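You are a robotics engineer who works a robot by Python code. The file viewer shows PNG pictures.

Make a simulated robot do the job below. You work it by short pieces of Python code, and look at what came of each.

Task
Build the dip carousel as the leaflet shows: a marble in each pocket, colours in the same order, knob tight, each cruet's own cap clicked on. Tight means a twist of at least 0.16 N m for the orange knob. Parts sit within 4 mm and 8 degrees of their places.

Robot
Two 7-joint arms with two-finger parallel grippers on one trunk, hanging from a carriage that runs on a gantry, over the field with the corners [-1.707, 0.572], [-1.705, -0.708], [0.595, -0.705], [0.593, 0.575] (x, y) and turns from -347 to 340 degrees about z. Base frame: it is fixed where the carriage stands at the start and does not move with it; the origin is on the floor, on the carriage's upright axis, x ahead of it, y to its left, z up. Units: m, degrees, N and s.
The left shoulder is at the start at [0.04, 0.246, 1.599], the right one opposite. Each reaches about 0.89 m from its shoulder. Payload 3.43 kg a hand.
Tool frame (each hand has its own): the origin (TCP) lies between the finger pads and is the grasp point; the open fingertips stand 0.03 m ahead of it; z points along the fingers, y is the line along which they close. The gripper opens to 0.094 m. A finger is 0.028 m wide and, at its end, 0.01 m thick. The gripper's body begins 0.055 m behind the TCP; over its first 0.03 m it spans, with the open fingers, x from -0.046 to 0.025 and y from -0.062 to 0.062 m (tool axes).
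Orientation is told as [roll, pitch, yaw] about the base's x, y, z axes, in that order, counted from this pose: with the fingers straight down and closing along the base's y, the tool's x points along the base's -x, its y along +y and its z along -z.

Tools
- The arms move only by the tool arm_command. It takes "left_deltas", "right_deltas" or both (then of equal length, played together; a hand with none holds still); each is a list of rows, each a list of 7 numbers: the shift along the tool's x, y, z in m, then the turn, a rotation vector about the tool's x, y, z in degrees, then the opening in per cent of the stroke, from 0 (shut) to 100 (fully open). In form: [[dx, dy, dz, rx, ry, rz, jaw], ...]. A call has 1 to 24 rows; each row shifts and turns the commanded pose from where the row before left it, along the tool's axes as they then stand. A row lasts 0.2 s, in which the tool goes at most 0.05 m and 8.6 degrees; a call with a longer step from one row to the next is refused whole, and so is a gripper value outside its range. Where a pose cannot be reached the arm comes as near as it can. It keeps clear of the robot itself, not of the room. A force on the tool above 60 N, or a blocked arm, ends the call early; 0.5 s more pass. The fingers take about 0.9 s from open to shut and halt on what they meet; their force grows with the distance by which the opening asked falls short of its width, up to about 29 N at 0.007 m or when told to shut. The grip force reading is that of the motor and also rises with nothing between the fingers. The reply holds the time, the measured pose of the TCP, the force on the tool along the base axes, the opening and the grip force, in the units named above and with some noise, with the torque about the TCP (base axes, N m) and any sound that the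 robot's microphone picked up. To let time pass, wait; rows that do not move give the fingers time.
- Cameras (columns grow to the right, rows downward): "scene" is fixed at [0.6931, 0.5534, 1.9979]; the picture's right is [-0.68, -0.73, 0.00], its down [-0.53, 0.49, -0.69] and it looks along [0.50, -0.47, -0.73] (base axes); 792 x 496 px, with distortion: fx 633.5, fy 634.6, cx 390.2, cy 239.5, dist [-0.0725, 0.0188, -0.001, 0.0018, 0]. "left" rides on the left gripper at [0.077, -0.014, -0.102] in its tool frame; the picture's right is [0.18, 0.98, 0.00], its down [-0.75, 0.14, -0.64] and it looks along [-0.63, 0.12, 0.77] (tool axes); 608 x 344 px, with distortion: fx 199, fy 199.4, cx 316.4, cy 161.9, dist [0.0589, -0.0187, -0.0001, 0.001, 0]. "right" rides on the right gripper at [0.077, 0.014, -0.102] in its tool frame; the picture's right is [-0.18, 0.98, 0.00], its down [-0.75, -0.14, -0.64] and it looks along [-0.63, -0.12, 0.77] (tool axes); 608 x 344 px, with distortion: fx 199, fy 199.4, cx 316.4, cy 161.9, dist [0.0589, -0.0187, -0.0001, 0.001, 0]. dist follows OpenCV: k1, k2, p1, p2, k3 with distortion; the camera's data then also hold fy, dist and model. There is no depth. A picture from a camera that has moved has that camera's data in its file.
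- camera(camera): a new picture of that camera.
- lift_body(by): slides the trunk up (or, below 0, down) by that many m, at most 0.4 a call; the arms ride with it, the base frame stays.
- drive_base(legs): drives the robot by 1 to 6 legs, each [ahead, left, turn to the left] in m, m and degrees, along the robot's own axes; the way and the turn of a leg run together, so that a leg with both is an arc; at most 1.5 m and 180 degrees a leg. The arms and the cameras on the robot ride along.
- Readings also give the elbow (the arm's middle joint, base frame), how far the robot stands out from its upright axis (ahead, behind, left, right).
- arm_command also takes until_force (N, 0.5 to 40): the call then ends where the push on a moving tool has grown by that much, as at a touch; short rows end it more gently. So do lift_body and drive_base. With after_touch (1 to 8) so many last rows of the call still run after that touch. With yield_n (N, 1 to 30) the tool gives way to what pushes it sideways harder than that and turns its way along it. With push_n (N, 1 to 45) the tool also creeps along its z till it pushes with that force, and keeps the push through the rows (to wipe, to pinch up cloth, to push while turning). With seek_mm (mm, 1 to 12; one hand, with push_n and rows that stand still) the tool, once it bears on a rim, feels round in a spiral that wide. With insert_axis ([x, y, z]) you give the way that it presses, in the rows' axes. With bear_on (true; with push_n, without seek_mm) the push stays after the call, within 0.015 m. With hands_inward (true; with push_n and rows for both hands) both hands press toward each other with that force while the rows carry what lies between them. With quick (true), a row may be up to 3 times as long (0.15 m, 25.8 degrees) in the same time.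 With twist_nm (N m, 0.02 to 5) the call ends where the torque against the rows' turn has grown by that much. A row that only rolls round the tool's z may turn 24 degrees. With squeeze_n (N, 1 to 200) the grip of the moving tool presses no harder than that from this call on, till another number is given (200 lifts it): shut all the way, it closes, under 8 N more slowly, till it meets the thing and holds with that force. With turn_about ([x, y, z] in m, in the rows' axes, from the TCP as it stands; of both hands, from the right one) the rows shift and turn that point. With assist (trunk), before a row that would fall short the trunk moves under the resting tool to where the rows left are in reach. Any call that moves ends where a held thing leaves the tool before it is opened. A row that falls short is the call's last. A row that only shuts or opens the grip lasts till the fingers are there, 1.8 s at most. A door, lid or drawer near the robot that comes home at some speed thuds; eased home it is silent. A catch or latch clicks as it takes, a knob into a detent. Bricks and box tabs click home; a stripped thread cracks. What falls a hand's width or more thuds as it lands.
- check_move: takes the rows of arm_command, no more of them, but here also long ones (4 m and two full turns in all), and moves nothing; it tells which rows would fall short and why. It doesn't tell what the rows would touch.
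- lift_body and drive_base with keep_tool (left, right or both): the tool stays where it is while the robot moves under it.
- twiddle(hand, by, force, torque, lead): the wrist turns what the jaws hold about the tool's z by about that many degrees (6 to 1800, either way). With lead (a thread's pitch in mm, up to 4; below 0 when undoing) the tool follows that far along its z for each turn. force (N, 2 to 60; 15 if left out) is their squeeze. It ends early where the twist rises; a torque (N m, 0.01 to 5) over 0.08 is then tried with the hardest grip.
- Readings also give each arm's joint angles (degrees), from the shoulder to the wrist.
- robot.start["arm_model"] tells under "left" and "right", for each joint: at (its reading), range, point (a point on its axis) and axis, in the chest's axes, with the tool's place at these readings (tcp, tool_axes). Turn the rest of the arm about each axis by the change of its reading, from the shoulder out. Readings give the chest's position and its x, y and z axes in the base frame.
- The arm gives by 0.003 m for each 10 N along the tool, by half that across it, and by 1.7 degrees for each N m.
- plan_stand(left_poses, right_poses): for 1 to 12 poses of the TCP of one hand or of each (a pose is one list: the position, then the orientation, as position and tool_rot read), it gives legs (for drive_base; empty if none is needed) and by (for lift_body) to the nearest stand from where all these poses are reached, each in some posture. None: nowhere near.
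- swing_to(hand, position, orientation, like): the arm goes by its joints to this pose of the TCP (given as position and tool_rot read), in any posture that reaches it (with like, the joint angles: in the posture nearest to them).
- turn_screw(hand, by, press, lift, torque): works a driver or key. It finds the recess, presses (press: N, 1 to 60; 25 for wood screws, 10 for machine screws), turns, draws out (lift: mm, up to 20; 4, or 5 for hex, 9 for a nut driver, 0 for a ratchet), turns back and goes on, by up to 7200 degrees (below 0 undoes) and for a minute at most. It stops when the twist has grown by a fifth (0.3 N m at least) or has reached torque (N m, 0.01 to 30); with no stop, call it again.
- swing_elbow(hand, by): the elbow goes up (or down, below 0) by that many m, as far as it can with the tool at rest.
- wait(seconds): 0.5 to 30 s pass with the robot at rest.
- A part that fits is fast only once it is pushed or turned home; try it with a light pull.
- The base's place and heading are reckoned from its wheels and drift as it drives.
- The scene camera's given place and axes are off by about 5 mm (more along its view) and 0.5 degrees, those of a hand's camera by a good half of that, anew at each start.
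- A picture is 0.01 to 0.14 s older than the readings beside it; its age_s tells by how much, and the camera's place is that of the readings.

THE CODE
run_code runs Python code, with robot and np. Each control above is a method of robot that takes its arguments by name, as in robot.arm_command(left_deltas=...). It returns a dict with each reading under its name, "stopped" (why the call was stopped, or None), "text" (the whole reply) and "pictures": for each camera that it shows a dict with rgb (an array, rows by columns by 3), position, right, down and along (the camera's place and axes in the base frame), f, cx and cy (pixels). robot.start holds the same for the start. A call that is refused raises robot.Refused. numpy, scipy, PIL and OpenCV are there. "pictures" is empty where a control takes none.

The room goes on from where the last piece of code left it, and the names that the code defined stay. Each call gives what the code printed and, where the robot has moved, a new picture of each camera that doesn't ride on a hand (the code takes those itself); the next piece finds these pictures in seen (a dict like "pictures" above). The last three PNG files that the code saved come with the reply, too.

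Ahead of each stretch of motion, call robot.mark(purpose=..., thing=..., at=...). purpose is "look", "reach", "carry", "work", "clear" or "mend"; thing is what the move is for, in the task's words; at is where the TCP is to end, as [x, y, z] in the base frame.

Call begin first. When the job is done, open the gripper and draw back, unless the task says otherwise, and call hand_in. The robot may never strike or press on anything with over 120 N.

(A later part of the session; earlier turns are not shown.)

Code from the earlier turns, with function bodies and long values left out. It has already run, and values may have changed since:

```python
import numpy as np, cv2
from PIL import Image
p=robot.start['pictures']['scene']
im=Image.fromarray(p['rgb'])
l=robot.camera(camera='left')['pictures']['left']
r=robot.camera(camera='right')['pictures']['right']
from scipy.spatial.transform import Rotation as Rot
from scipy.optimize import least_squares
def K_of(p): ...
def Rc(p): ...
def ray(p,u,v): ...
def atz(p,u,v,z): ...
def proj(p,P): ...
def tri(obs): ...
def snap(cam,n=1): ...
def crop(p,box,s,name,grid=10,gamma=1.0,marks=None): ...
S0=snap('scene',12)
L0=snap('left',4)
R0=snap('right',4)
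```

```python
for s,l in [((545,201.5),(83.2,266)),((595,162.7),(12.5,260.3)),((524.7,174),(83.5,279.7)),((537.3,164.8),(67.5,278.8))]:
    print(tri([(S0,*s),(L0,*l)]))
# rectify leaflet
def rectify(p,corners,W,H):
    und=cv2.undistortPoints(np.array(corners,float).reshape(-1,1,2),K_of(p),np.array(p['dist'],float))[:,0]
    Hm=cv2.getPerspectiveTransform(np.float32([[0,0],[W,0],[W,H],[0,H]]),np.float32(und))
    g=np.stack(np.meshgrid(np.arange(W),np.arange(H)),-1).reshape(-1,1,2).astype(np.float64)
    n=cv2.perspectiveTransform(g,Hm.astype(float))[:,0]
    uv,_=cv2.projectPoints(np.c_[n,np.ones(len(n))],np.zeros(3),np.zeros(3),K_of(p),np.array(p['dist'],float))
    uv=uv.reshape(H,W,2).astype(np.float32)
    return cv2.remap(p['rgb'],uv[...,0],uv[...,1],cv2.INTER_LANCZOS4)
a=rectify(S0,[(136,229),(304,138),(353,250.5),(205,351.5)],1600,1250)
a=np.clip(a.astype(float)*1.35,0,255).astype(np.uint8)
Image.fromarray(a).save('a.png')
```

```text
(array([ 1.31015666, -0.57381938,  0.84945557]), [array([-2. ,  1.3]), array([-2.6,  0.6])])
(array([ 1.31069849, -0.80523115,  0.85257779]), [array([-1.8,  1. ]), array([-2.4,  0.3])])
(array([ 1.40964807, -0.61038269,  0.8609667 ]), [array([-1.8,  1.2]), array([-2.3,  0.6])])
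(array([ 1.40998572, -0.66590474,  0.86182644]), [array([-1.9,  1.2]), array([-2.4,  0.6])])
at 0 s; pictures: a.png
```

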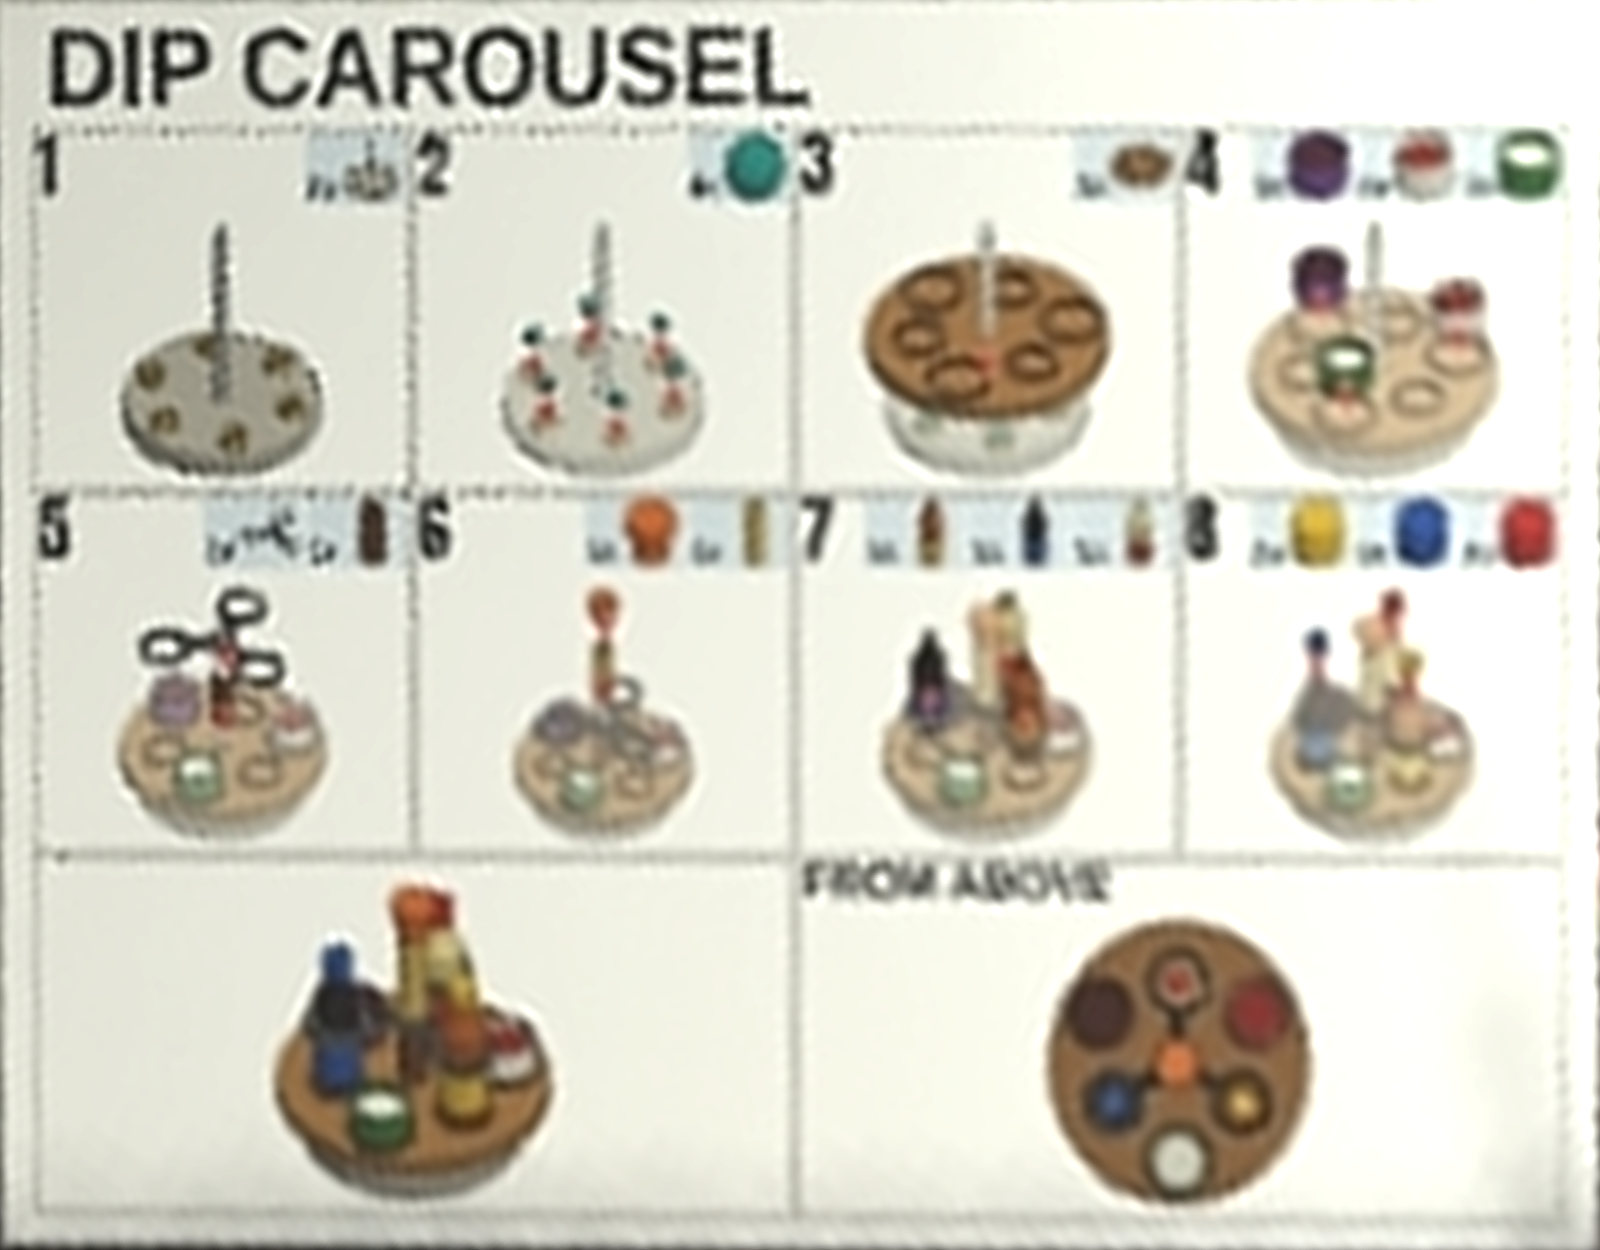

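```python
ZT=0.845
pts={'post foot':(392.3,268,.018),'platter':(420.5,160.5,.025),'m1':(305.7,317,.011),'m2':(337.7,320.5,.011),'m3':(352,309.3,.011),'m4':(325,350.3,.011),'m5':(284.4,384,.011),'m6':(406.5,228.3,.008),
'spider':(271.5,349.3,.01),'redcap':(323.5,330,.022),'bluecap':(342.5,291,.02),'yelcap':(423.2,234.7,.02),'knob':(378,210.5,.035),'brown':(441.3,210.7,.05),'brass':(506,175.7,.075),
'purple':(482.2,180,.03),'white':(463,196.7,.03),'green':(476.7,224,.03),'cr_red':(345.8,218.5,0),'cr_yel':(376.3,195,0),'cr_blue':(452.7,253,0),
'leafL':(205,351.5,0),'leafR':(353,250.5,0),'leaf2L':(482.3,164.3,0),'back':(154,302,0),'front':(262,430,0)}
for k,(u,v,h) in pts.items(): print(k,np.round(atz(S0,u,v,ZT+h),3))
def circ(p,uvs,z):
    P=np.array([atz(p,u,v,z) for u,v in uvs])[:,:2]
    A=np.c_[2*P,np.ones(len(P))]; s=np.linalg.lstsq(A,(P**2).sum(1),rcond=None)[0]; r=np.sqrt(s[2]+s[0]**2+s[1]**2)
    return np.round(s[:2],4),round(r,4),np.round(np.linalg.norm(P-s[:2],axis=1)-r,4)
print('platter',circ(S0,[(380,160),(461,161),(420,135.3),(421,188)],ZT+.025))
print('base',circ(S0,[(353.8,268),(431,268),(392,239.5),(392,298)],ZT+.018))
print('pockets',circ(S0,[(365,259),(386.7,244.7),(413.6,251),(420.4,272.7),(398.7,288.2),(370.4,281)],ZT+.023))
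for P in [[1.42,-0.13,0.9],[1.6,-0.42,0.88],[1.33,0.25,0.87],[1.5,-0.3,0.87],[1.42,-0.13,1.08]]:
  for o in ([0,0,0],[0,-30,0],[0,-60,0]):
    try:
        r=robot.plan_stand(left_poses=[P+o]); print(P,o,r['text'])
    except Exception as e: print(e)
```

```text
post foot [ 1.408 -0.119  0.863]
platter [ 1.638 -0.441  0.87 ]
m1 [1.438 0.117 0.856]
m2 [1.382 0.071 0.856]
m3 [1.384 0.027 0.856]
m4 [1.341 0.141 0.856]
m5 [1.333 0.254 0.856]
m6 [ 1.486 -0.241  0.853]
spider [1.421 0.224 0.855]
redcap [1.377 0.115 0.867]
bluecap [1.433 0.014 0.865]
yelcap [ 1.434 -0.248  0.865]
knob [ 1.562 -0.213  0.88 ]
brown [ 1.442 -0.319  0.895]
brass [ 1.401 -0.516  0.92 ]
purple [ 1.463 -0.5    0.875]
white [ 1.453 -0.414  0.875]
green [ 1.362 -0.365  0.875]
cr_red [ 1.624 -0.156  0.845]
cr_yel [ 1.637 -0.274  0.845]
cr_blue [ 1.353 -0.271  0.845]
leafL [1.521 0.331 0.845]
leafR [ 1.527 -0.097  0.845]
leaf2L [ 1.528 -0.579  0.845]
back [1.719 0.347 0.845]
front [1.286 0.346 0.845]
platter (array([ 1.6377, -0.4409]), np.float64(0.1134), array([-0.0008, -0.0008,  0.0008,  0.0008]))
base (array([ 1.4086, -0.1197]), np.float64(0.0913), array([ 0.0001,  0.0001, -0.0001, -0.0001]))
pockets (array([ 1.4093, -0.1207]), np.float64(0.0692), array([-0.0003,  0.0001,  0.0003, -0.0005,  0.0003,  0.0001]))
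[1.42, -0.13, 0.9] [0, 0, 0] legs: [[0.5945, -0.2252, 0.0], [0.0, 0.0, -60.0]]
by: -0.4
[1.42, -0.13, 0.9] [0, -30, 0] legs: [[0.5944, -0.1502, 0.0], [0.0, 0.0, -60.0]]
by: -0.3
[1.42, -0.13, 0.9] [0, -60, 0] legs: [[0.5945, -0.2252, 0.0], [0.0, 0.0, -30.0]]
by: -0.4
[1.6, -0.42, 0.88] [0, 0, 0] legs: None
by: None
[1.6, -0.42, 0.88] [0, -30, 0] legs: None
by: None
[1.6, -0.42, 0.88] [0, -60, 0] legs: [[0.5949, -0.5252, 0.0], [0.0, 0.0, -60.0]]
by: -0.6
[1.33, 0.25, 0.87] [0, 0, 0] legs: [[0.5941, 0.0748, 0.0], [0.0, 0.0, -60.0]]
by: -0.3
[1.33, 0.25, 0.87] [0, -30, 0] legs: [[0.5942, -0.0002, 0.0], [0.0, 0.0, -15.0]]
by: -0.4
[1.33, 0.25, 0.87] [0, -60, 0] legs: [[0.5942, -0.0002, 0.0]]
by: -0.5
[1.5, -0.3, 0.87] [0, 0, 0] legs: None
by: None
[1.5, -0.3, 0.87] [0, -30, 0] legs: [[0.5947, -0.3752, 0.0], [0.0, 0.0, -60.0]]
by: -0.4
[1.5, -0.3, 0.87] [0, -60, 0] legs: [[0.5946, -0.3002, 0.0], [0.0, 0.0, -60.0]]
by: -0.4
[1.42, -0.13, 1.08] [0, 0, 0] legs: [[0.5945, -0.2252, 0.0], [0.0, 0.0, -60.0]]
by: -0.3
[1.42, -0.13, 1.08] [0, -30, 0] legs: [[0.5944, -0.1502, 0.0], [0.0, 0.0, -60.0]]
by: -0.1
[1.42, -0.13, 1.08] [0, -60, 0] legs: [[0.5945, -0.2252, 0.0], [0.0, 0.0, -30.0]]
by: -0.2
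at 0 s; pictures: scene
```

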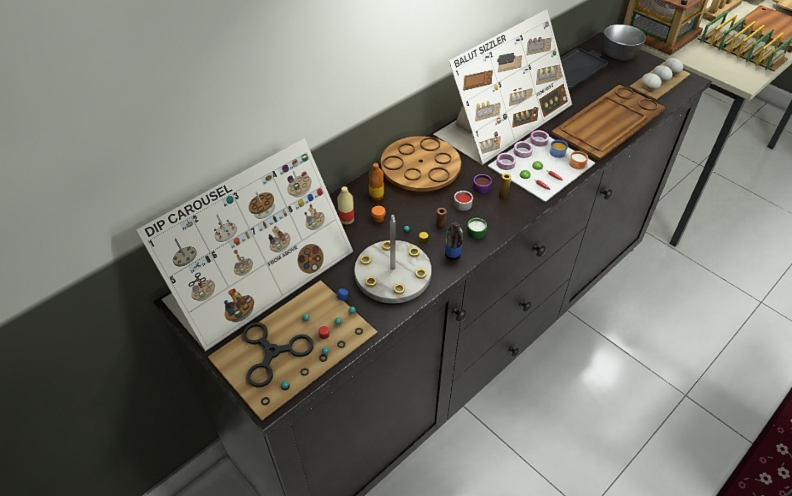

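```python
AM=robot.start['arm_model']
def fk(hand,q,chest=np.zeros(3),CR=np.eye(3),full=False):
    m=AM[hand]; R=np.eye(3); t=np.zeros(3); pts=[]
    for i in range(7):
        a=np.array(m['axis'][i]);a=a/np.linalg.norm(a); p=np.array(m['point'][i])
        pts.append(R@p+t)
        th=np.radians(q[i]-m['at'][i]); Kx=np.array([[0,-a[2],a[1]],[a[2],0,-a[0]],[-a[1],a[0],0]])
        Ri=np.eye(3)+np.sin(th)*Kx+(1-np.cos(th))*Kx@Kx
        t=R@(p-Ri@p)+t; R=R@Ri
    P=R@np.array(m['tcp'])+t; T=R@np.array(m['tool_axes']).T
    if full: return chest+CR@P,CR@T,np.array([chest+CR@x for x in pts])
    return chest+CR@P,CR@T
R0T=np.diag([-1.,1,-1])
def rpy2R(o): return Rot.from_euler('xyz',o,degrees=True).as_matrix()@R0T
def R2rpy(R): return Rot.from_matrix(R@R0T).as_euler('xyz',degrees=True)
def Rz(a): return Rot.from_euler('z',a,degrees=True).as_matrix()
print(fk('left',[0,0,0,0,0,0,0],full=True))
crop(R0,(0,0,608,344),2.5,'a.png',grid=50,gamma=0.7)
crop(L0,(0,0,608,344),2.5,'b.png',grid=50,gamma=0.7)
for uv in [(165,96),(187,92),(147,70),(528,6),(490,14),(108,78),(250,22),(0,112),(55,53)]:
    print(uv,[np.round(atz(R0,*uv,z)[:2],2) for z in (0,0.45,0.75)])
print([np.round(atz(S0,*uv,0),2) for uv in [(792,388),(718,495)]])
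print([np.round(atz(S0,*uv,ZT),3) for uv in [(331,193),(366,171),(425,136),(600,33),(432.5,134)]])
```

```text
(array([ 0.04007214,  0.2461132 , -0.88994272]), array([[-9.99999993e-01,  1.23129661e-04,  1.35124548e-04],
       [ 1.23120185e-04,  9.99999995e-01, -7.01517430e-05],
       [-1.35133185e-04, -7.01251053e-05, -9.99999993e-01]]), array([[ 0.04      ,  0.1732    ,  0.        ],
       [ 0.04      ,  0.2462    ,  0.        ],
       [ 0.04003513,  0.24622329, -0.1016666 ],
       [ 0.07129891,  0.24615291, -0.33876696],
       [ 0.04003821,  0.24619794, -0.6218491 ],
       [ 0.04002767,  0.24612505, -0.69994273],
       [ 0.0400404 ,  0.24612267, -0.75494273]]))
(165, 96) [array([ 0.69, -1.2 ]), array([ 0.57, -0.83]), array([ 0.49, -0.58])]
(187, 92) [array([ 0.69, -1.05]), array([ 0.57, -0.74]), array([ 0.49, -0.52])]
(147, 70) [array([ 0.54, -1.2 ]), array([ 0.48, -0.83]), array([ 0.44, -0.58])]
(528, 6) [array([0.62, 0.75]), array([0.53, 0.4 ]), array([0.47, 0.16])]
(490, 14) [array([0.62, 0.59]), array([0.53, 0.3 ]), array([0.47, 0.1 ])]
(108, 78) [array([ 0.54, -1.44]), array([ 0.48, -0.98]), array([ 0.44, -0.67])]
(250, 22) [array([ 0.43, -0.54]), array([ 0.41, -0.42]), array([ 0.39, -0.33])]
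(0, 112) [array([ 0.59, -2.31]), array([ 0.51, -1.53]), array([ 0.45, -1.  ])]
(55, 53) [array([ 0.38, -1.61]), array([ 0.38, -1.09]), array([ 0.37, -0.74])]
[array([ 0.54, -1.3 , -0.  ]), array([ 0.54, -0.73,  0.  ])]
[array([ 1.726, -0.19 ,  0.845]), array([ 1.73 , -0.319,  0.845]), array([ 1.73 , -0.553,  0.845]), array([ 1.73 , -1.468,  0.845]), array([ 1.722, -0.576,  0.845])]
at 0 s; pictures: a.png, b.png
```

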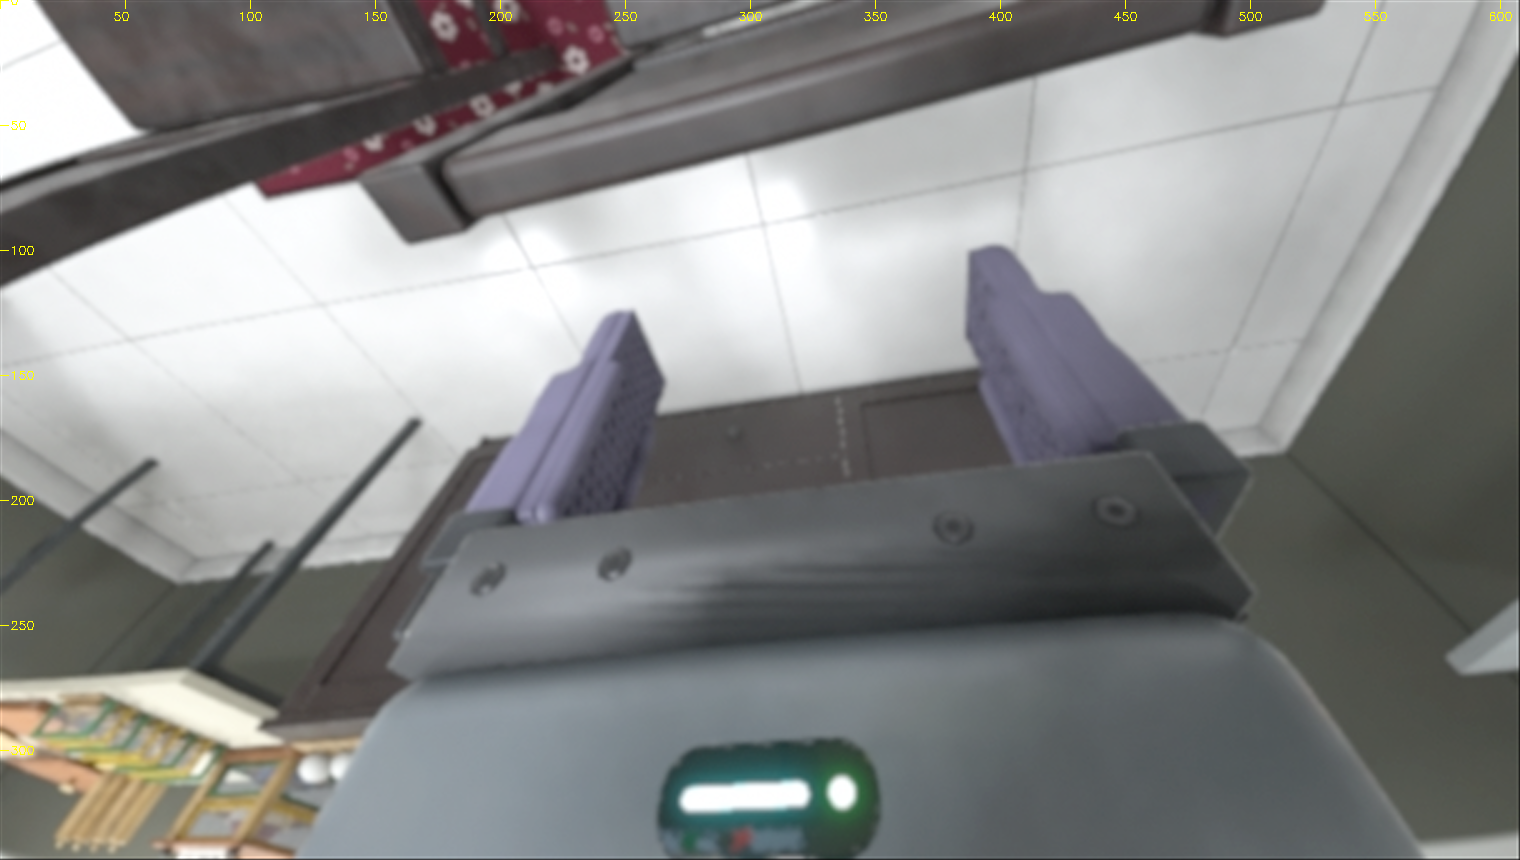

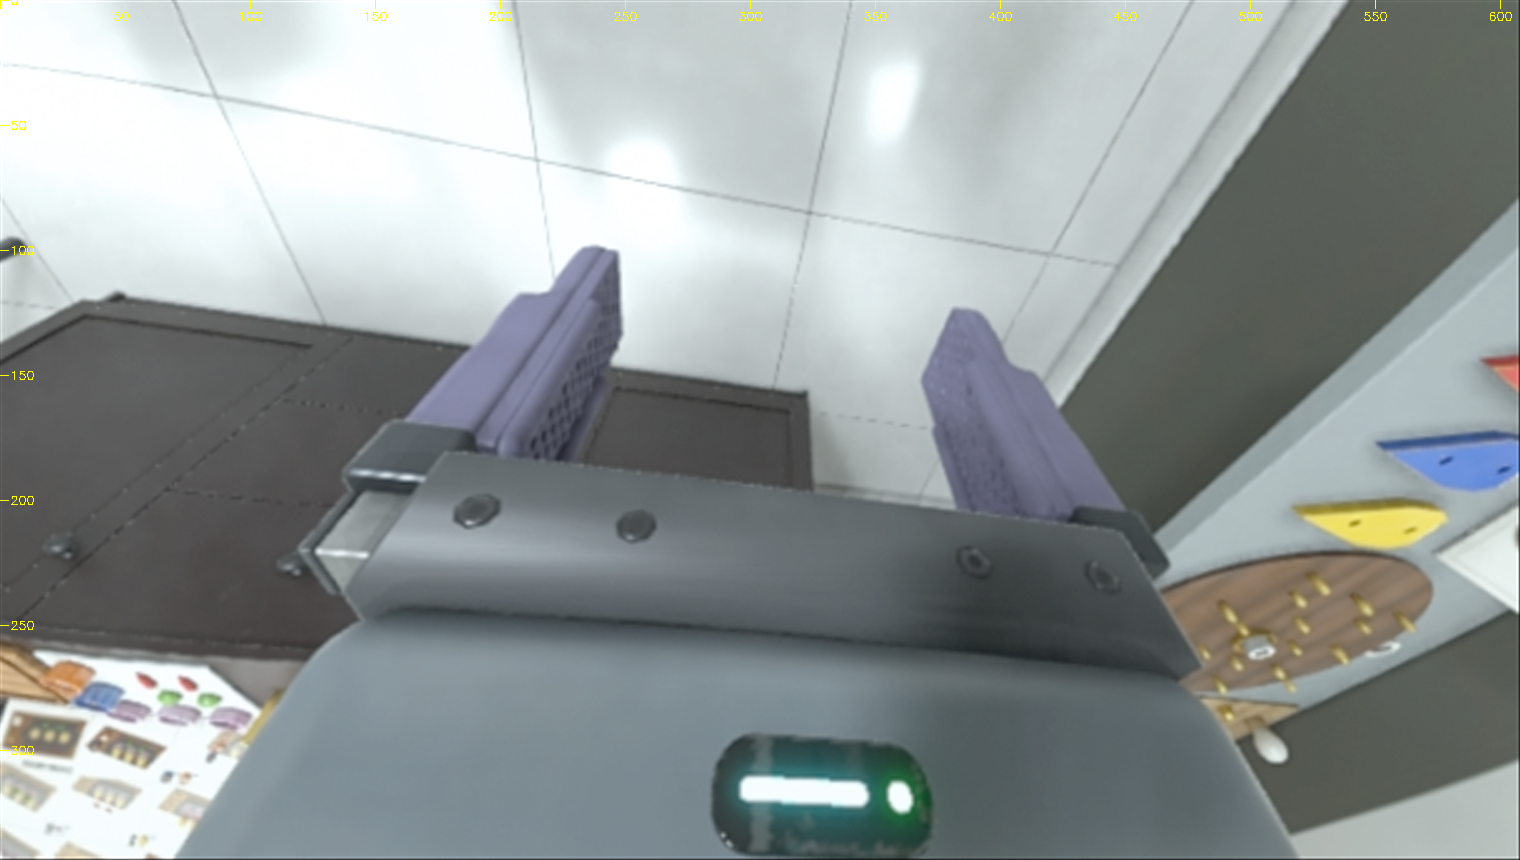

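```python
def height_on(p,xy,u,v):
    d=ray(p,u,v);o=np.array(p['position']); t=np.dot(np.array(xy)-o[:2],d[:2])/np.dot(d[:2],d[:2]); return np.round(o+d*t,4)
print('post top',height_on(S0,(1.4086,-0.1197),392.3,215.5),'shoulder',height_on(S0,(1.4086,-0.1197),392.5,220.5))
for uv in [(365,259),(386.7,244.7),(413.6,251),(420.4,272.7),(398.7,288.2),(370.4,281)]:
    P=atz(S0,*uv,ZT+.023); print(np.round(P,4),np.degrees(np.arctan2(P[1]+.1207,P[0]-1.4093)).round(1))
print('cr tops',height_on(S0,(1.624,-.156),344,188.2),height_on(S0,(1.637,-.274),375.2,164.5),height_on(S0,(1.353,-.271),455,223.5))
def ik(hand,P,R,chest,CR,q0,wreg=0.0,margin=2):
    rg=np.array(AM[hand]['range'],float); lo=rg[:,0]+margin;hi=rg[:,1]-margin
    q0=np.clip(np.array(q0,float),lo+.01,hi-.01)
    def f(q):
        p,r=fk(hand,q,chest,CR)
        return np.r_[(p-P)*1000,np.degrees(Rot.from_matrix(r@R.T).as_rotvec())*3,(q-q0)*max(wreg,1e-3)]
    s=least_squares(f,q0,bounds=(lo,hi),max_nfev=80)
    return s.x,np.linalg.norm(s.fun[:3]),np.linalg.norm(s.fun[3:6])/3
def iks(hand,P,R,chest,CR,n=12,seed=0):
    rg=np.array(AM[hand]['range'],float); rs=np.random.RandomState(seed); out=[]
    for i in range(n):
        q,e,a=ik(hand,np.array(P),R,chest,CR,rg[:,0]+(rg[:,1]-rg[:,0])*rs.rand(7))
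        if e<1 and a<.5: out.append(q)
    return out
np.set_printoptions(precision=4,suppress=True,linewidth=160)
ch=np.array([0.594,-0.08,1.2]);CR=Rz(-80)
for P,o in [([1.333,.254,.88],[0,0,0]),([1.486,-.241,.88],[0,0,0]),([1.47,-.09,.90],[0,0,0])]:
    print(P)
    for q in iks('left',P,rpy2R(o),ch,CR,n=10): print(q.round(0),fk('left',q,ch,CR,True)[2][3].round(2))
tip=lambda p,T,Rr,pts: proj(p,T+np.array(pts)@Rr.T)
TL=np.array(robot.start['left_position']);RL=rpy2R(robot.start['left_tool_rot'])
mk=tip(L0,TL,RL,[[x,y,z] for x in(-.014,.014) for y in(-.047,.047,-.057,.057) for z in (0.03,)]+[[.025,y,-.055] for y in(-.062,-.05,0,.05,.062)]+[[0,0,0],[0,0,.03]])
print(mk)
crop(L0,(100,60,520,300),3.5,'a.png',grid=20,marks=mk)
```

```text
post top [ 1.409  -0.1193  1.0351] shoulder [ 1.4087 -0.1196  1.0198]
[ 1.4696 -0.0872  0.868 ] 29.0
[ 1.4685 -0.1567  0.868 ] -31.3
[ 1.409  -0.1902  0.868 ] -90.3
[ 1.3491 -0.1538  0.868 ] -151.2
[ 1.35   -0.0847  0.868 ] 148.7
[ 1.4101 -0.0514  0.868 ] 89.4
cr tops [ 1.6234 -0.1568  0.9503] [ 1.6376 -0.2733  0.9509] [ 1.3548 -0.2696  0.9474]
[1.333, 0.254, 0.88]
[ -48.   87. -123.   50.   82.    4. -153.] [1.17 0.02 1.18]
[ -48.   87. -123.   50.   82.    4. -153.] [1.17 0.02 1.18]
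[ -18.   37.  123.   71.   -8. -112.  -28.] [1.05 0.06 0.96]
[ -64.   88. -105.   51.   81.    6. -153.] [1.17 0.02 1.19]
[  88.  136. -105.   53.  -78.   11.   88.] [1.06 0.19 1.2 ]
[1.486, -0.241, 0.88]
[ -64.  116.  -21.   43.   -5.   58. -170.] [ 1.17 -0.16  1.23]
[ 33.  51.  53.  41. -14. -99.  27.] [ 1.14 -0.15  1.05]
[ -64.  116.  -21.   43.   -5.   58. -170.] [ 1.17 -0.16  1.23]
[ -64.  116.  -21.   43.   -5.   58. -170.] [ 1.17 -0.16  1.23]
[ 33.  50.  47.  41.  10. -99.   6.] [ 1.14 -0.16  1.04]
[ -64.  116.  -21.   43.   -5.   58. -170.] [ 1.17 -0.16  1.23]
[ 40.  62.  46.  21. -49. -89.  58.] [ 1.17 -0.13  1.11]
[ -64.  116.  -21.   43.   -5.   58. -170.] [ 1.17 -0.16  1.23]
[1.47, -0.09, 0.9]
[ -58.  115.  -68.   49.   54.   42. -136.] [ 1.18 -0.12  1.25]
[ -3.  97. -35.  40. -69.  34. 125.] [ 1.18 -0.04  1.22]
[ -32.  115.  -63.   60.   11.   50. -170.] [ 1.17 -0.09  1.29]
[168.  72. 126.  56. -34.  48. 155.] [ 1.17 -0.05  1.28]
[  13.   48.   74.   60.   -2. -109.    3.] [ 1.12 -0.08  1.  ]
[ -32.  115.  -63.   60.   11.   50. -170.] [ 1.17 -0.09  1.29]
[  20.   56.   88.   44.  -64. -111.   53.] [ 1.15 -0.08  1.05]
[ -53.  115.  -67.   52.   47.   44. -142.] [ 1.18 -0.12  1.26]
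[[250.853  136.2803]
 [367.7977 153.8441]
 [237.2266 134.1944]
 [379.4522 155.5595]
 [249.4969 101.4615]
 [381.1333 123.842 ]
 [233.9931  98.6842]
 [394.1761 125.9352]
 [123.4748 173.2264]
 [167.6282 178.2243]
 [325.0885 196.5205]
 [459.2845 213.6042]
 [489.7866 217.5522]
 [314.0691 154.9435]
 [314.4316 130.3988]]
at 0 s; pictures: a.png
```

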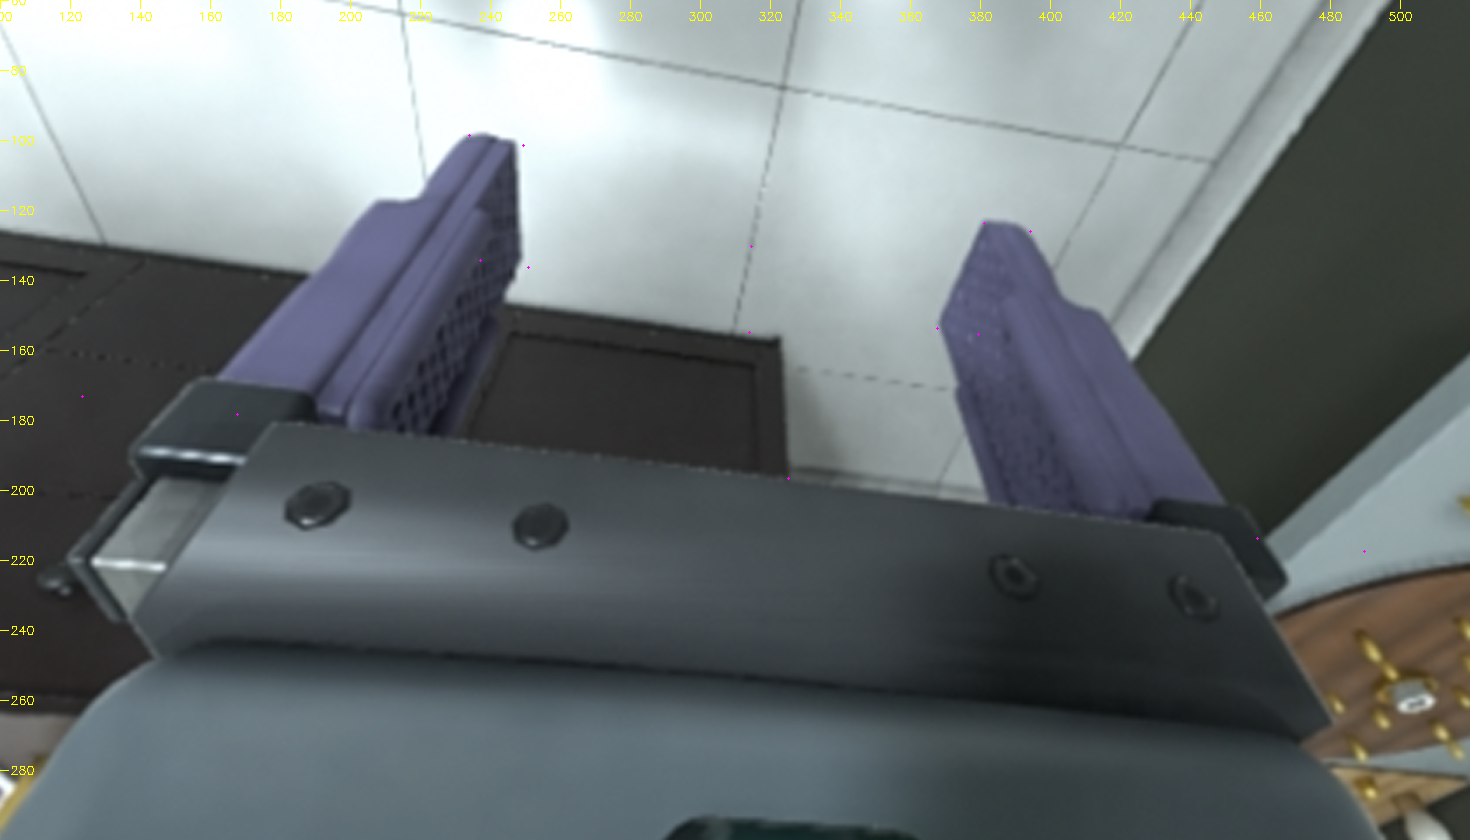

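```python
ST={}
def upd(r):
    global ST
    ST=r; return r
def show(r,h='left'):
    print('t',r['t'],'stop',r['stopped'],'P',r[h+'_position'],'rot',r[h+'_tool_rot'],'F',r[h+'_force'],'T',r[h+'_torque'],'w',r[h+'_gripper_width'],'ff',r[h+'_finger_force'],'q',r[h+'_joint angles'],'chest',r['chest position'])
    extra=[l for l in r['text'].split('\n') if not any(l.startswith(k) for k in('t:','left_','right_','trunk travel','robot x','stands out','chest '))]
    if extra: print('  >>',extra)
qr=[72,0,0,65,0,-95,0]
P,Rr=fk('right',qr,np.array([0,0,1.5984]))
print(P,R2rpy(Rr))
robot.mark(purpose='clear',thing='idle right arm, raised clear of the chair backs',at=[float(x) for x in P])
r=upd(robot.swing_to(hand='right',position=[float(x) for x in P],orientation=[float(x) for x in R2rpy(Rr)],like=qr)); show(r,'right')
print(r['right_elbow'])
robot.mark(purpose='reach',thing='marble',at=[1.333,0.254,0.88])
r=upd(robot.drive_base(legs=[[0.594,-0.08,0]] if False else [[0.594,-0.08,0.0],[0,0,-80]])); print(r['text'])
```

```text
[ 0.7682 -0.2462  1.6251] [  0.0054 -41.9993  -0.0055]
t 3.1 stop None P [0.7689, -0.2464, 1.6262] rot [0.3, -41.9, -0.3] F [-0.2, 0.2, -0.3] T [0.02, 0.0, 0.02] w 0.094 ff 0.1 q [71.9, 0.0, -0.3, 65.1, 1.2, -95.0, -0.7] chest [-0.0, 0.0003, 1.5984]
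[0.37, -0.2438, 1.5234]
t: 9.9
left_position: [0.8024, -0.5318, 1.081]
left_tool_rot: [0.0, 0.0, -81.0]
left_force: [0.2, 0.5, 0.0]
left_torque: [0.01, 0.01, -0.01]
left_gripper_width: 0.0937
left_finger_force: 0.0
left_joint angles: [9.8, -2.5, -13.7, 85.0, -1.7, -95.1, 15.6]
left_elbow: [0.8378, -0.1673, 1.2713]
right_position: [0.4723, -0.8774, 1.6244]
right_tool_rot: [0.2, -42.1, -81.3]
right_force: [0.7, 0.5, 0.5]
right_torque: [0.04, 0.03, 0.03]
right_gripper_width: 0.094
right_finger_force: 0.0
right_joint angles: [71.9, 0.0, -0.2, 65.2, 1.1, -95.0, -0.7]
right_elbow: [0.4096, -0.4852, 1.5243]
trunk travel left (down, up): [-0.752, 0.029]
robot x, y, heading: [0.5966, -0.0809, -80.9]
stands out: [0.799, 0.094, 0.306, 0.308]
chest position: [0.5955, -0.0808, 1.5988]
chest axes: [[0.1564, -0.9877, 0.0], [0.9877, 0.1564, -0.0001], [0.0001, 0.0, 1.0]]
at 10 s; pictures: scene
```

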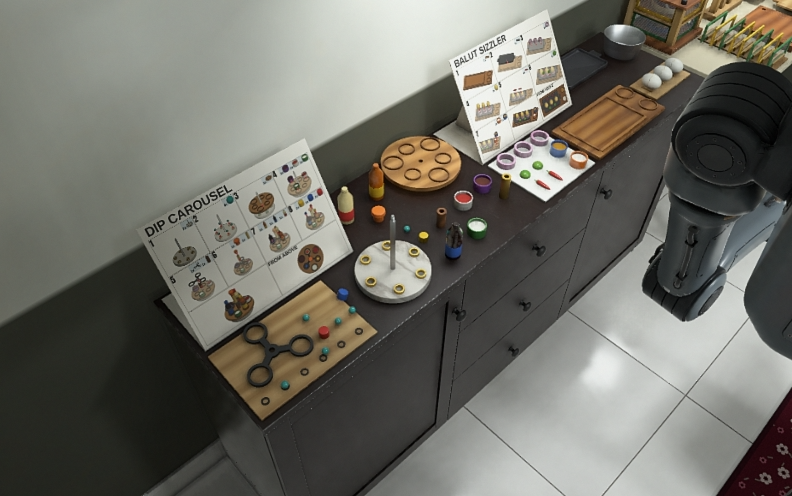

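```python
p=seen['scene']
for uv in [(785,358),(760,335),(746,295)]:
    print(uv,[atz(p,*uv,z).round(3) for z in(1.45,1.4,1.35,1.3,1.25,1.2)])
def chest(): return np.array(ST['chest position']),np.array(ST['chest axes']).T
ch,CR=chest(); print(CR, fk('left',ST['left_joint angles'],ch,CR)[0])
ch2=ch.copy(); ch2[2]=1.25
q=np.array([0,55,80,60,0,-100,0.])
for P,o in [([1.333,.254,1.02],[0,0,20]),([1.333,.254,.88],[0,0,20]),([1.333,.254,.88],[0,0,0]),([1.35,-.085,.9],[0,0,-30]),([1.41,-.05,.9],[0,0,-90]),([1.469,-.086,.9],[0,0,-150]),([1.469,-.157,.9],[0,0,150]),([1.409,-.19,.9],[0,0,90]),([1.486,-.241,.88],[0,0,0])]:
    q2,e,a=ik('left',np.array(P),rpy2R(o),ch2,CR,np.r_[q[:6],-o[2]],wreg=0.02)
    pts=fk('left',q2,ch2,CR,True)[2]
    print(P,o,q2.round(0),round(e,1),round(a,1),'elbow',pts[3].round(2),'j5',pts[4].round(2))
```

```text
(785, 358) [array([0.671, 0.017, 1.45 ]), array([ 0.669, -0.032,  1.4  ]), array([ 0.667, -0.081,  1.35 ]), array([ 0.665, -0.13 ,  1.3  ]), array([ 0.663, -0.179,  1.25 ]), array([ 0.661, -0.228,  1.2  ])]
(760, 335) [array([0.702, 0.008, 1.45 ]), array([ 0.703, -0.042,  1.4  ]), array([ 0.704, -0.091,  1.35 ]), array([ 0.705, -0.141,  1.3  ]), array([ 0.706, -0.191,  1.25 ]), array([ 0.707, -0.241,  1.2  ])]
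(746, 295) [array([ 0.738, -0.033,  1.45 ]), array([ 0.742, -0.086,  1.4  ]), array([ 0.747, -0.14 ,  1.35 ]), array([ 0.751, -0.193,  1.3  ]), array([ 0.755, -0.247,  1.25 ]), array([ 0.759, -0.3  ,  1.2  ])]
[[ 0.1564  0.9877  0.0001]
 [-0.9877  0.1564  0.    ]
 [ 0.     -0.0001  1.    ]] [ 0.8034 -0.5328  1.0818]
[1.333, 0.254, 1.02] [0, 0, 20] [ -22.   39.  123.   79.   -0. -113.  -15.] 22.2 9.3 elbow [1.06 0.06 1.03] j5 [1.27 0.21 1.15]
[1.333, 0.254, 0.88] [0, 0, 20] [ -20.   34.  119.   67.    8. -105.  -21.] 0.0 0.0 elbow [1.04 0.05 1.01] j5 [1.28 0.2  1.05]
[1.333, 0.254, 0.88] [0, 0, 0] [ -18.   35.  124.   66.  -10. -105.  -27.] 0.0 0.0 elbow [1.04 0.05 1.01] j5 [1.27 0.22 1.05]
[1.35, -0.085, 0.9] [0, 0, -30] [   4.   22.   80.   94.   -0. -113.  -30.] 6.8 3.7 elbow [ 1.   -0.08  0.95] j5 [ 1.27 -0.08  1.05]
[1.41, -0.05, 0.9] [0, 0, -90] [ 78.  57. 105.  59.  82.  -3. 145.] 0.0 0.0 elbow [ 1.17 -0.19  1.21] j5 [ 1.41 -0.05  1.17]
[1.469, -0.086, 0.9] [0, 0, -150] [  12.   51.   62.   47.   49. -103.  170.] 0.0 0.0 elbow [ 1.13 -0.09  1.06] j5 [ 1.41 -0.13  1.07]
[1.469, -0.157, 0.9] [0, 0, 150] [  18.   48.   76.   49.  -40. -102. -170.] 0.0 0.0 elbow [ 1.13 -0.11  1.06] j5 [ 1.41 -0.11  1.07]
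[1.409, -0.19, 0.9] [0, 0, 90] [   9.   40.   51.   69.   46. -113.   68.] 0.1 0.0 elbow [ 1.09 -0.1   1.01] j5 [ 1.34 -0.22  1.06]
[1.486, -0.241, 0.88] [0, 0, 0] [ 30.  50.  53.  36.   1. -92.  13.] 0.0 0.0 elbow [ 1.13 -0.15  1.09] j5 [ 1.41 -0.22  1.07]
at 10 s; pictures: none, as the robot has not moved
```

```python
def aty(p,u,v,y):
    d=ray(p,u,v);o=np.array(p['position']); return o+d*(y-o[1])/d[1]
print('leaflet top',aty(S0,136,229,0.331),aty(S0,304,138,-0.097))
print('leaf2 top',aty(S0,449,62,-0.579))
def Rcam(az,tilt=0,taz=None):
    # az: world azimuth of the tool's +x (camera side); tilt: wrist leans by tilt deg toward azimuth taz
    R=rpy2R([0,0,az-180])
    if tilt:
        t=np.radians(taz); ax=np.cross([0,0,1],[np.cos(t),np.sin(t),0]); R=Rot.from_rotvec(ax*np.radians(tilt)).as_matrix()@R
    return R
ch2=ch.copy(); ch2[2]=1.19
def best_up(P,R,ch,CR,n=14):
    s=iks('left',P,R,ch,CR,n=n)
    s.sort(key=lambda q:-fk('left',q,ch,CR,True)[2][3][2]); return s
for P,az in [([1.333,.254,1.0],149),([1.333,.254,.88],149),([1.35,-.085,.9],149),([1.41,-.05,.9],89),([1.469,-.086,.9],29),([1.469,-.157,.9],-31),([1.409,-.19,.9],-90),([1.349,-.154,.9],-151),([1.486,-.241,.88],-31)]:
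    for q0 in ([0,112,-90,60,0,55,0],):
        q0=np.array(q0,float); q0[6]=-(az-np.degrees(np.arctan2(P[1]+.08,P[0]-.84)))
        q2,e,a=ik('left',np.array(P),Rcam(az),ch2,CR,q0,wreg=0.02)
        if e>1:
            q0[6]*=-1; q2,e,a=ik('left',np.array(P),Rcam(az),ch2,CR,q0,wreg=0.02)
        pts=fk('left',q2,ch2,CR,True)[2]
        print(P,az,q2.round(0),round(e,1),round(a,1),'elbow',pts[3].round(2),'j5',pts[4].round(2))
```

```text
leaflet top [1.6752 0.331  1.1079] [ 1.683  -0.097   1.1026]
leaf2 top [ 1.6804 -0.579   1.104 ]
[1.333, 0.254, 1.0] 149 [  28.  135. -127.   75.    0.   54.  115.] 0.0 0.0 elbow [1.08 0.08 1.38] j5 [1.28 0.22 1.24]
[1.333, 0.254, 0.88] 149 [  41.  125. -138.   72.    1.   44.  116.] 0.0 0.0 elbow [1.11 0.1  1.31] j5 [1.29 0.22 1.13]
[1.35, -0.085, 0.9] 149 [ -7. 129. -75.  96.  -6.  33. 146.] 0.0 0.0 elbow [ 1.13 -0.07  1.38] j5 [ 1.31 -0.09  1.16]
[1.41, -0.05, 0.9] 89 [ 33. 116. -81.  75. -51.  32.  53.] 0.0 0.0 elbow [1.15 0.03 1.29] j5 [ 1.38 -0.07  1.16]
[1.469, -0.086, 0.9] 29 [ -8. 111. -63.  60. -27.  49.   9.] 0.0 0.0 elbow [ 1.17 -0.06  1.28] j5 [ 1.41 -0.11  1.14]
[1.469, -0.157, 0.9] -31 [-40. 119. -57.  60.  16.  51. -12.] 0.0 0.0 elbow [ 1.17 -0.14  1.29] j5 [ 1.41 -0.14  1.14]
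[1.409, -0.19, 0.9] -90 [-57. 133. -66.  73.  48.  34. -47.] 0.0 0.0 elbow [ 1.14 -0.22  1.29] j5 [ 1.38 -0.16  1.15]
[1.349, -0.154, 0.9] -151 [ -14.  129.  -63.   95.   -9.   33. -148.] 0.0 0.0 elbow [ 1.13 -0.1   1.37] j5 [ 1.31 -0.15  1.16]
[1.486, -0.241, 0.88] -31 [-63. 117. -33.  43.  15.  58.  -4.] 0.0 0.0 elbow [ 1.17 -0.17  1.23] j5 [ 1.43 -0.21  1.11]
at 10 s; pictures: none, as the robot has not moved
```

```python
fl=lambda v:[float(x) for x in v]
robot.mark(purpose='reach',thing='marble',at=[1.333,0.254,0.88])
r=upd(robot.swing_to(hand='left',position=[1.325,0.245,1.43],orientation=fl(R2rpy(Rcam(149))),like=[28,135,-127,75,0,54,115])); show(r)
S1=snap('scene',3); L1=snap('left',3)
crop(S1,(0,0,792,496),2,'a.png',grid=50,gamma=0.6)
crop(L1,(0,0,608,344),2.5,'b.png',grid=50,gamma=0.8)
```

```text
t 15.7 stop None P [1.3247, 0.2447, 1.4313] rot [0.1, -0.1, -31.1] F [0.6, -0.4, -0.1] T [-0.01, 0.01, 0.02] w 0.0937 ff 0.0 q [26.4, 139.3, -122.9, 78.7, -5.3, 54.0, 111.3] chest [0.5956, -0.0808, 1.5987]
at 16 s; pictures: scene, a.png, b.png
```

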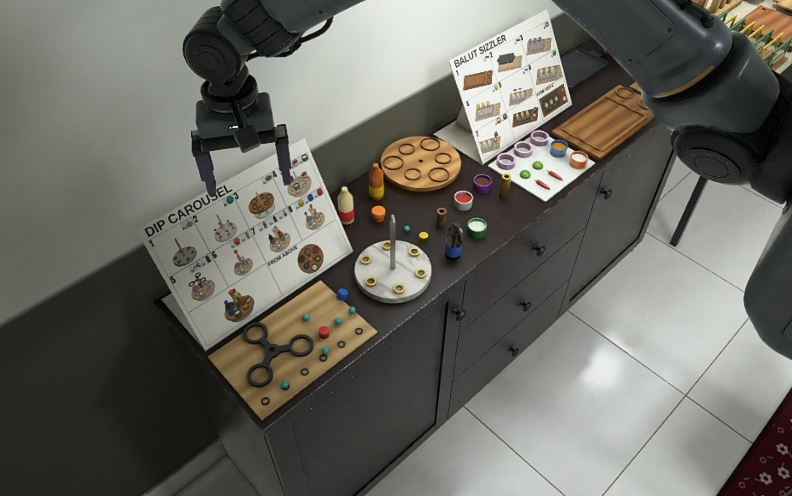

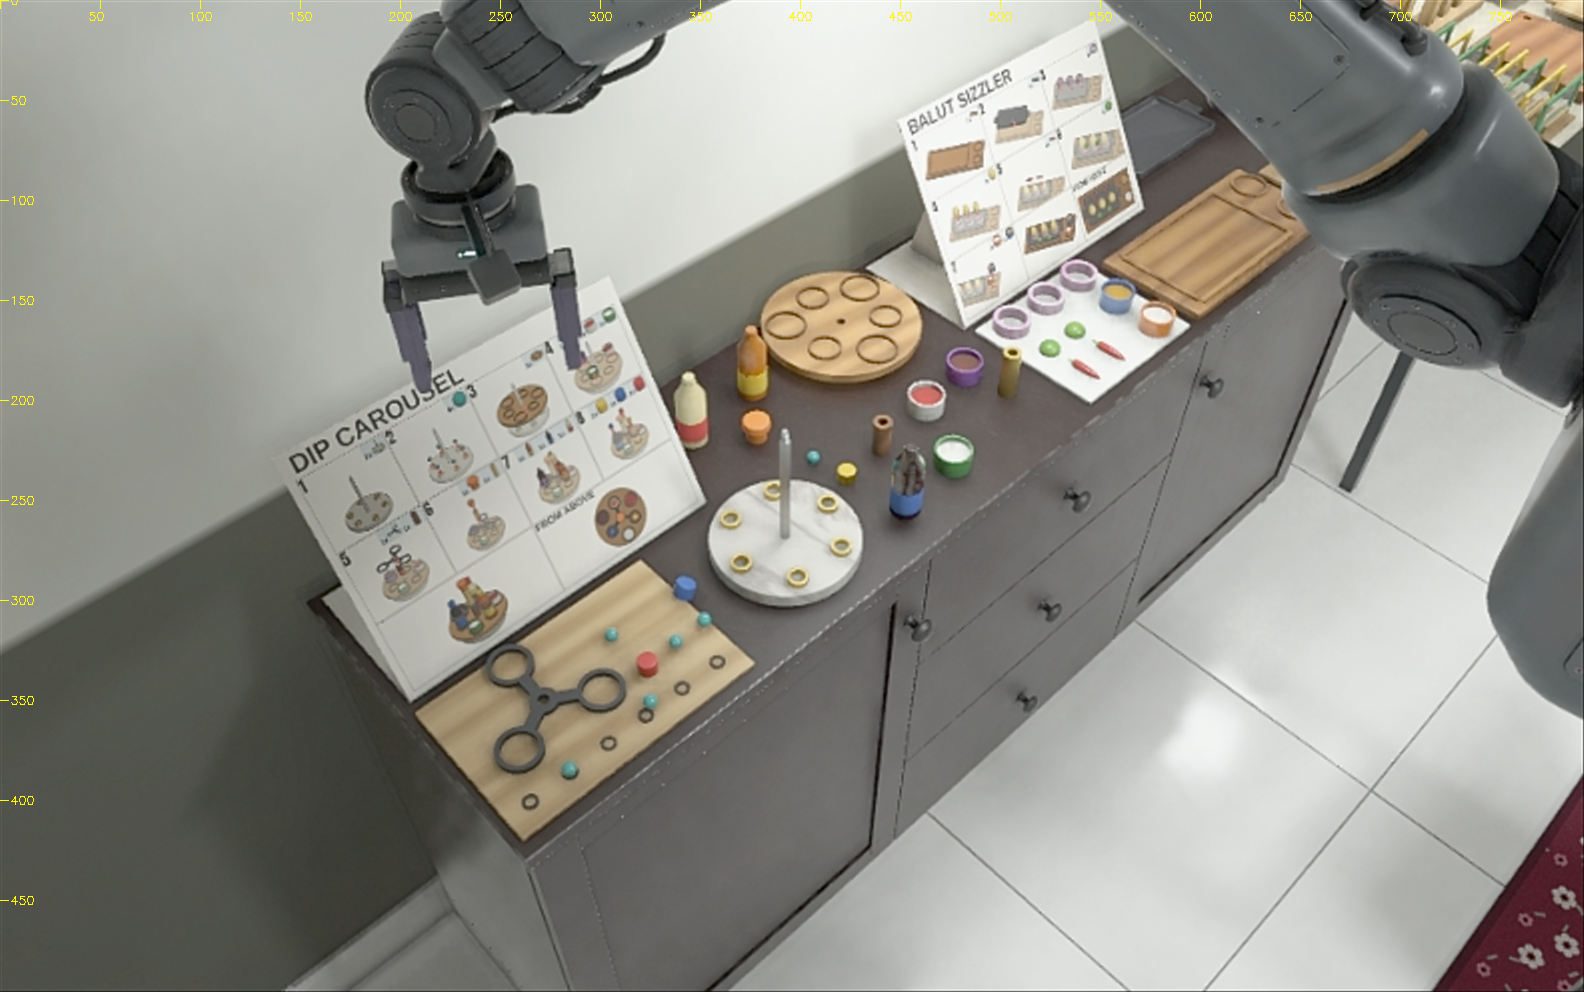

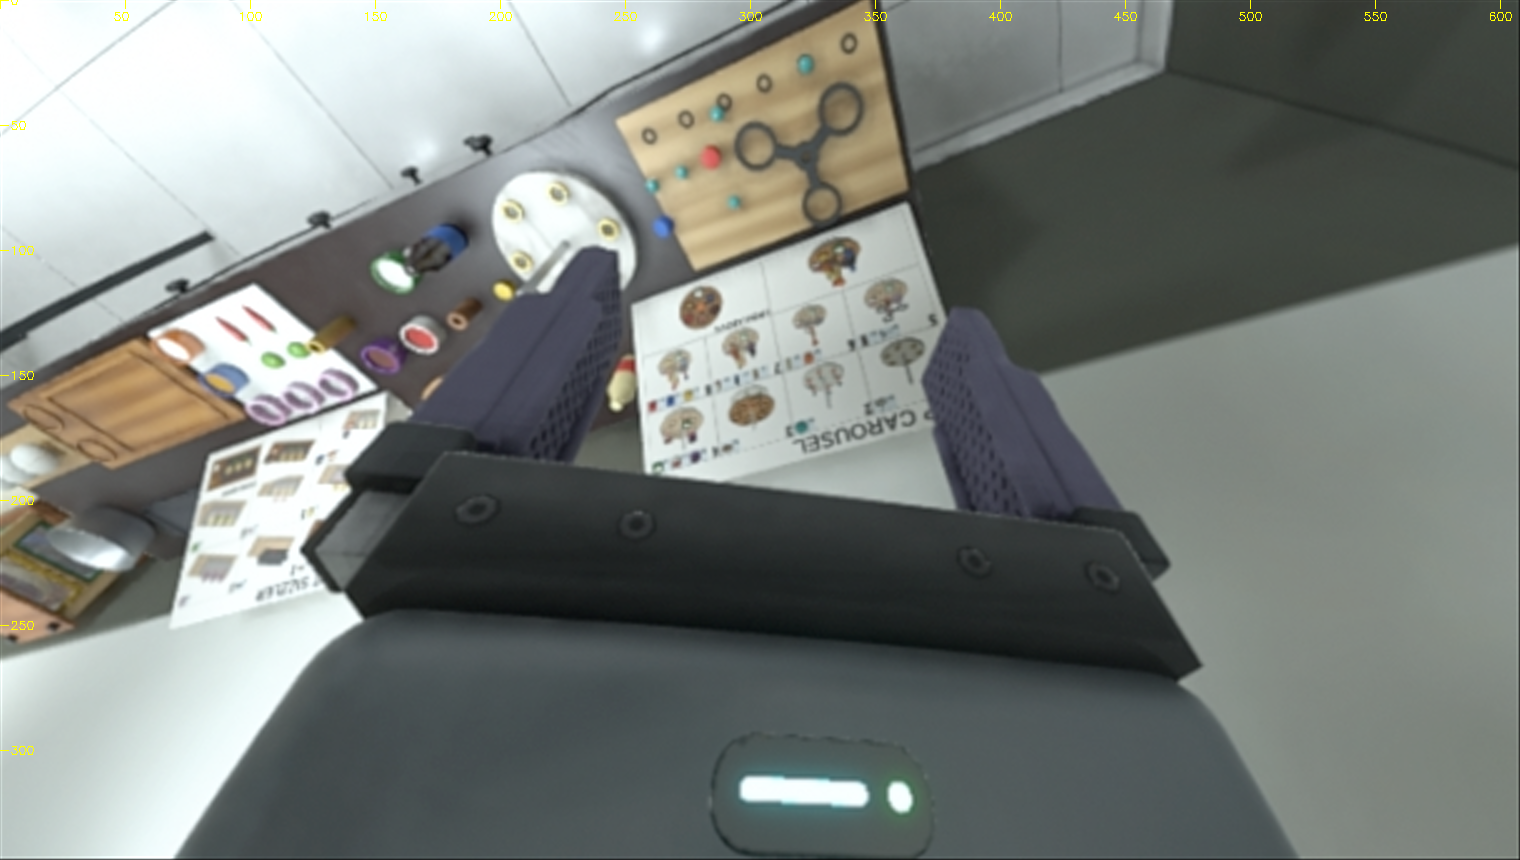

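```python
r=upd(robot.lift_body(by=-0.4)); show(r)
S2=snap('scene',3); L2=snap('left',4)
crop(S1,(170,0,310,200),6,'a.png',grid=20,gamma=0.5)
crop(L2,(0,0,608,344),2.5,'b.png',grid=50,gamma=0.8)
crop(L2,(140,0,440,180),5,'c.png',grid=20,gamma=0.9)
```

```text
t 20.9 stop None P [1.3239, 0.2449, 1.0306] rot [0.1, -0.2, -31.1] F [-0.5, -0.3, 0.2] T [-0.03, -0.02, -0.03] w 0.0937 ff 0.0 q [25.7, 138.9, -123.6, 78.7, -3.1, 53.9, 112.7] chest [0.5939, -0.0798, 1.2002]
at 21 s; pictures: scene, a.png, b.png, c.png
```

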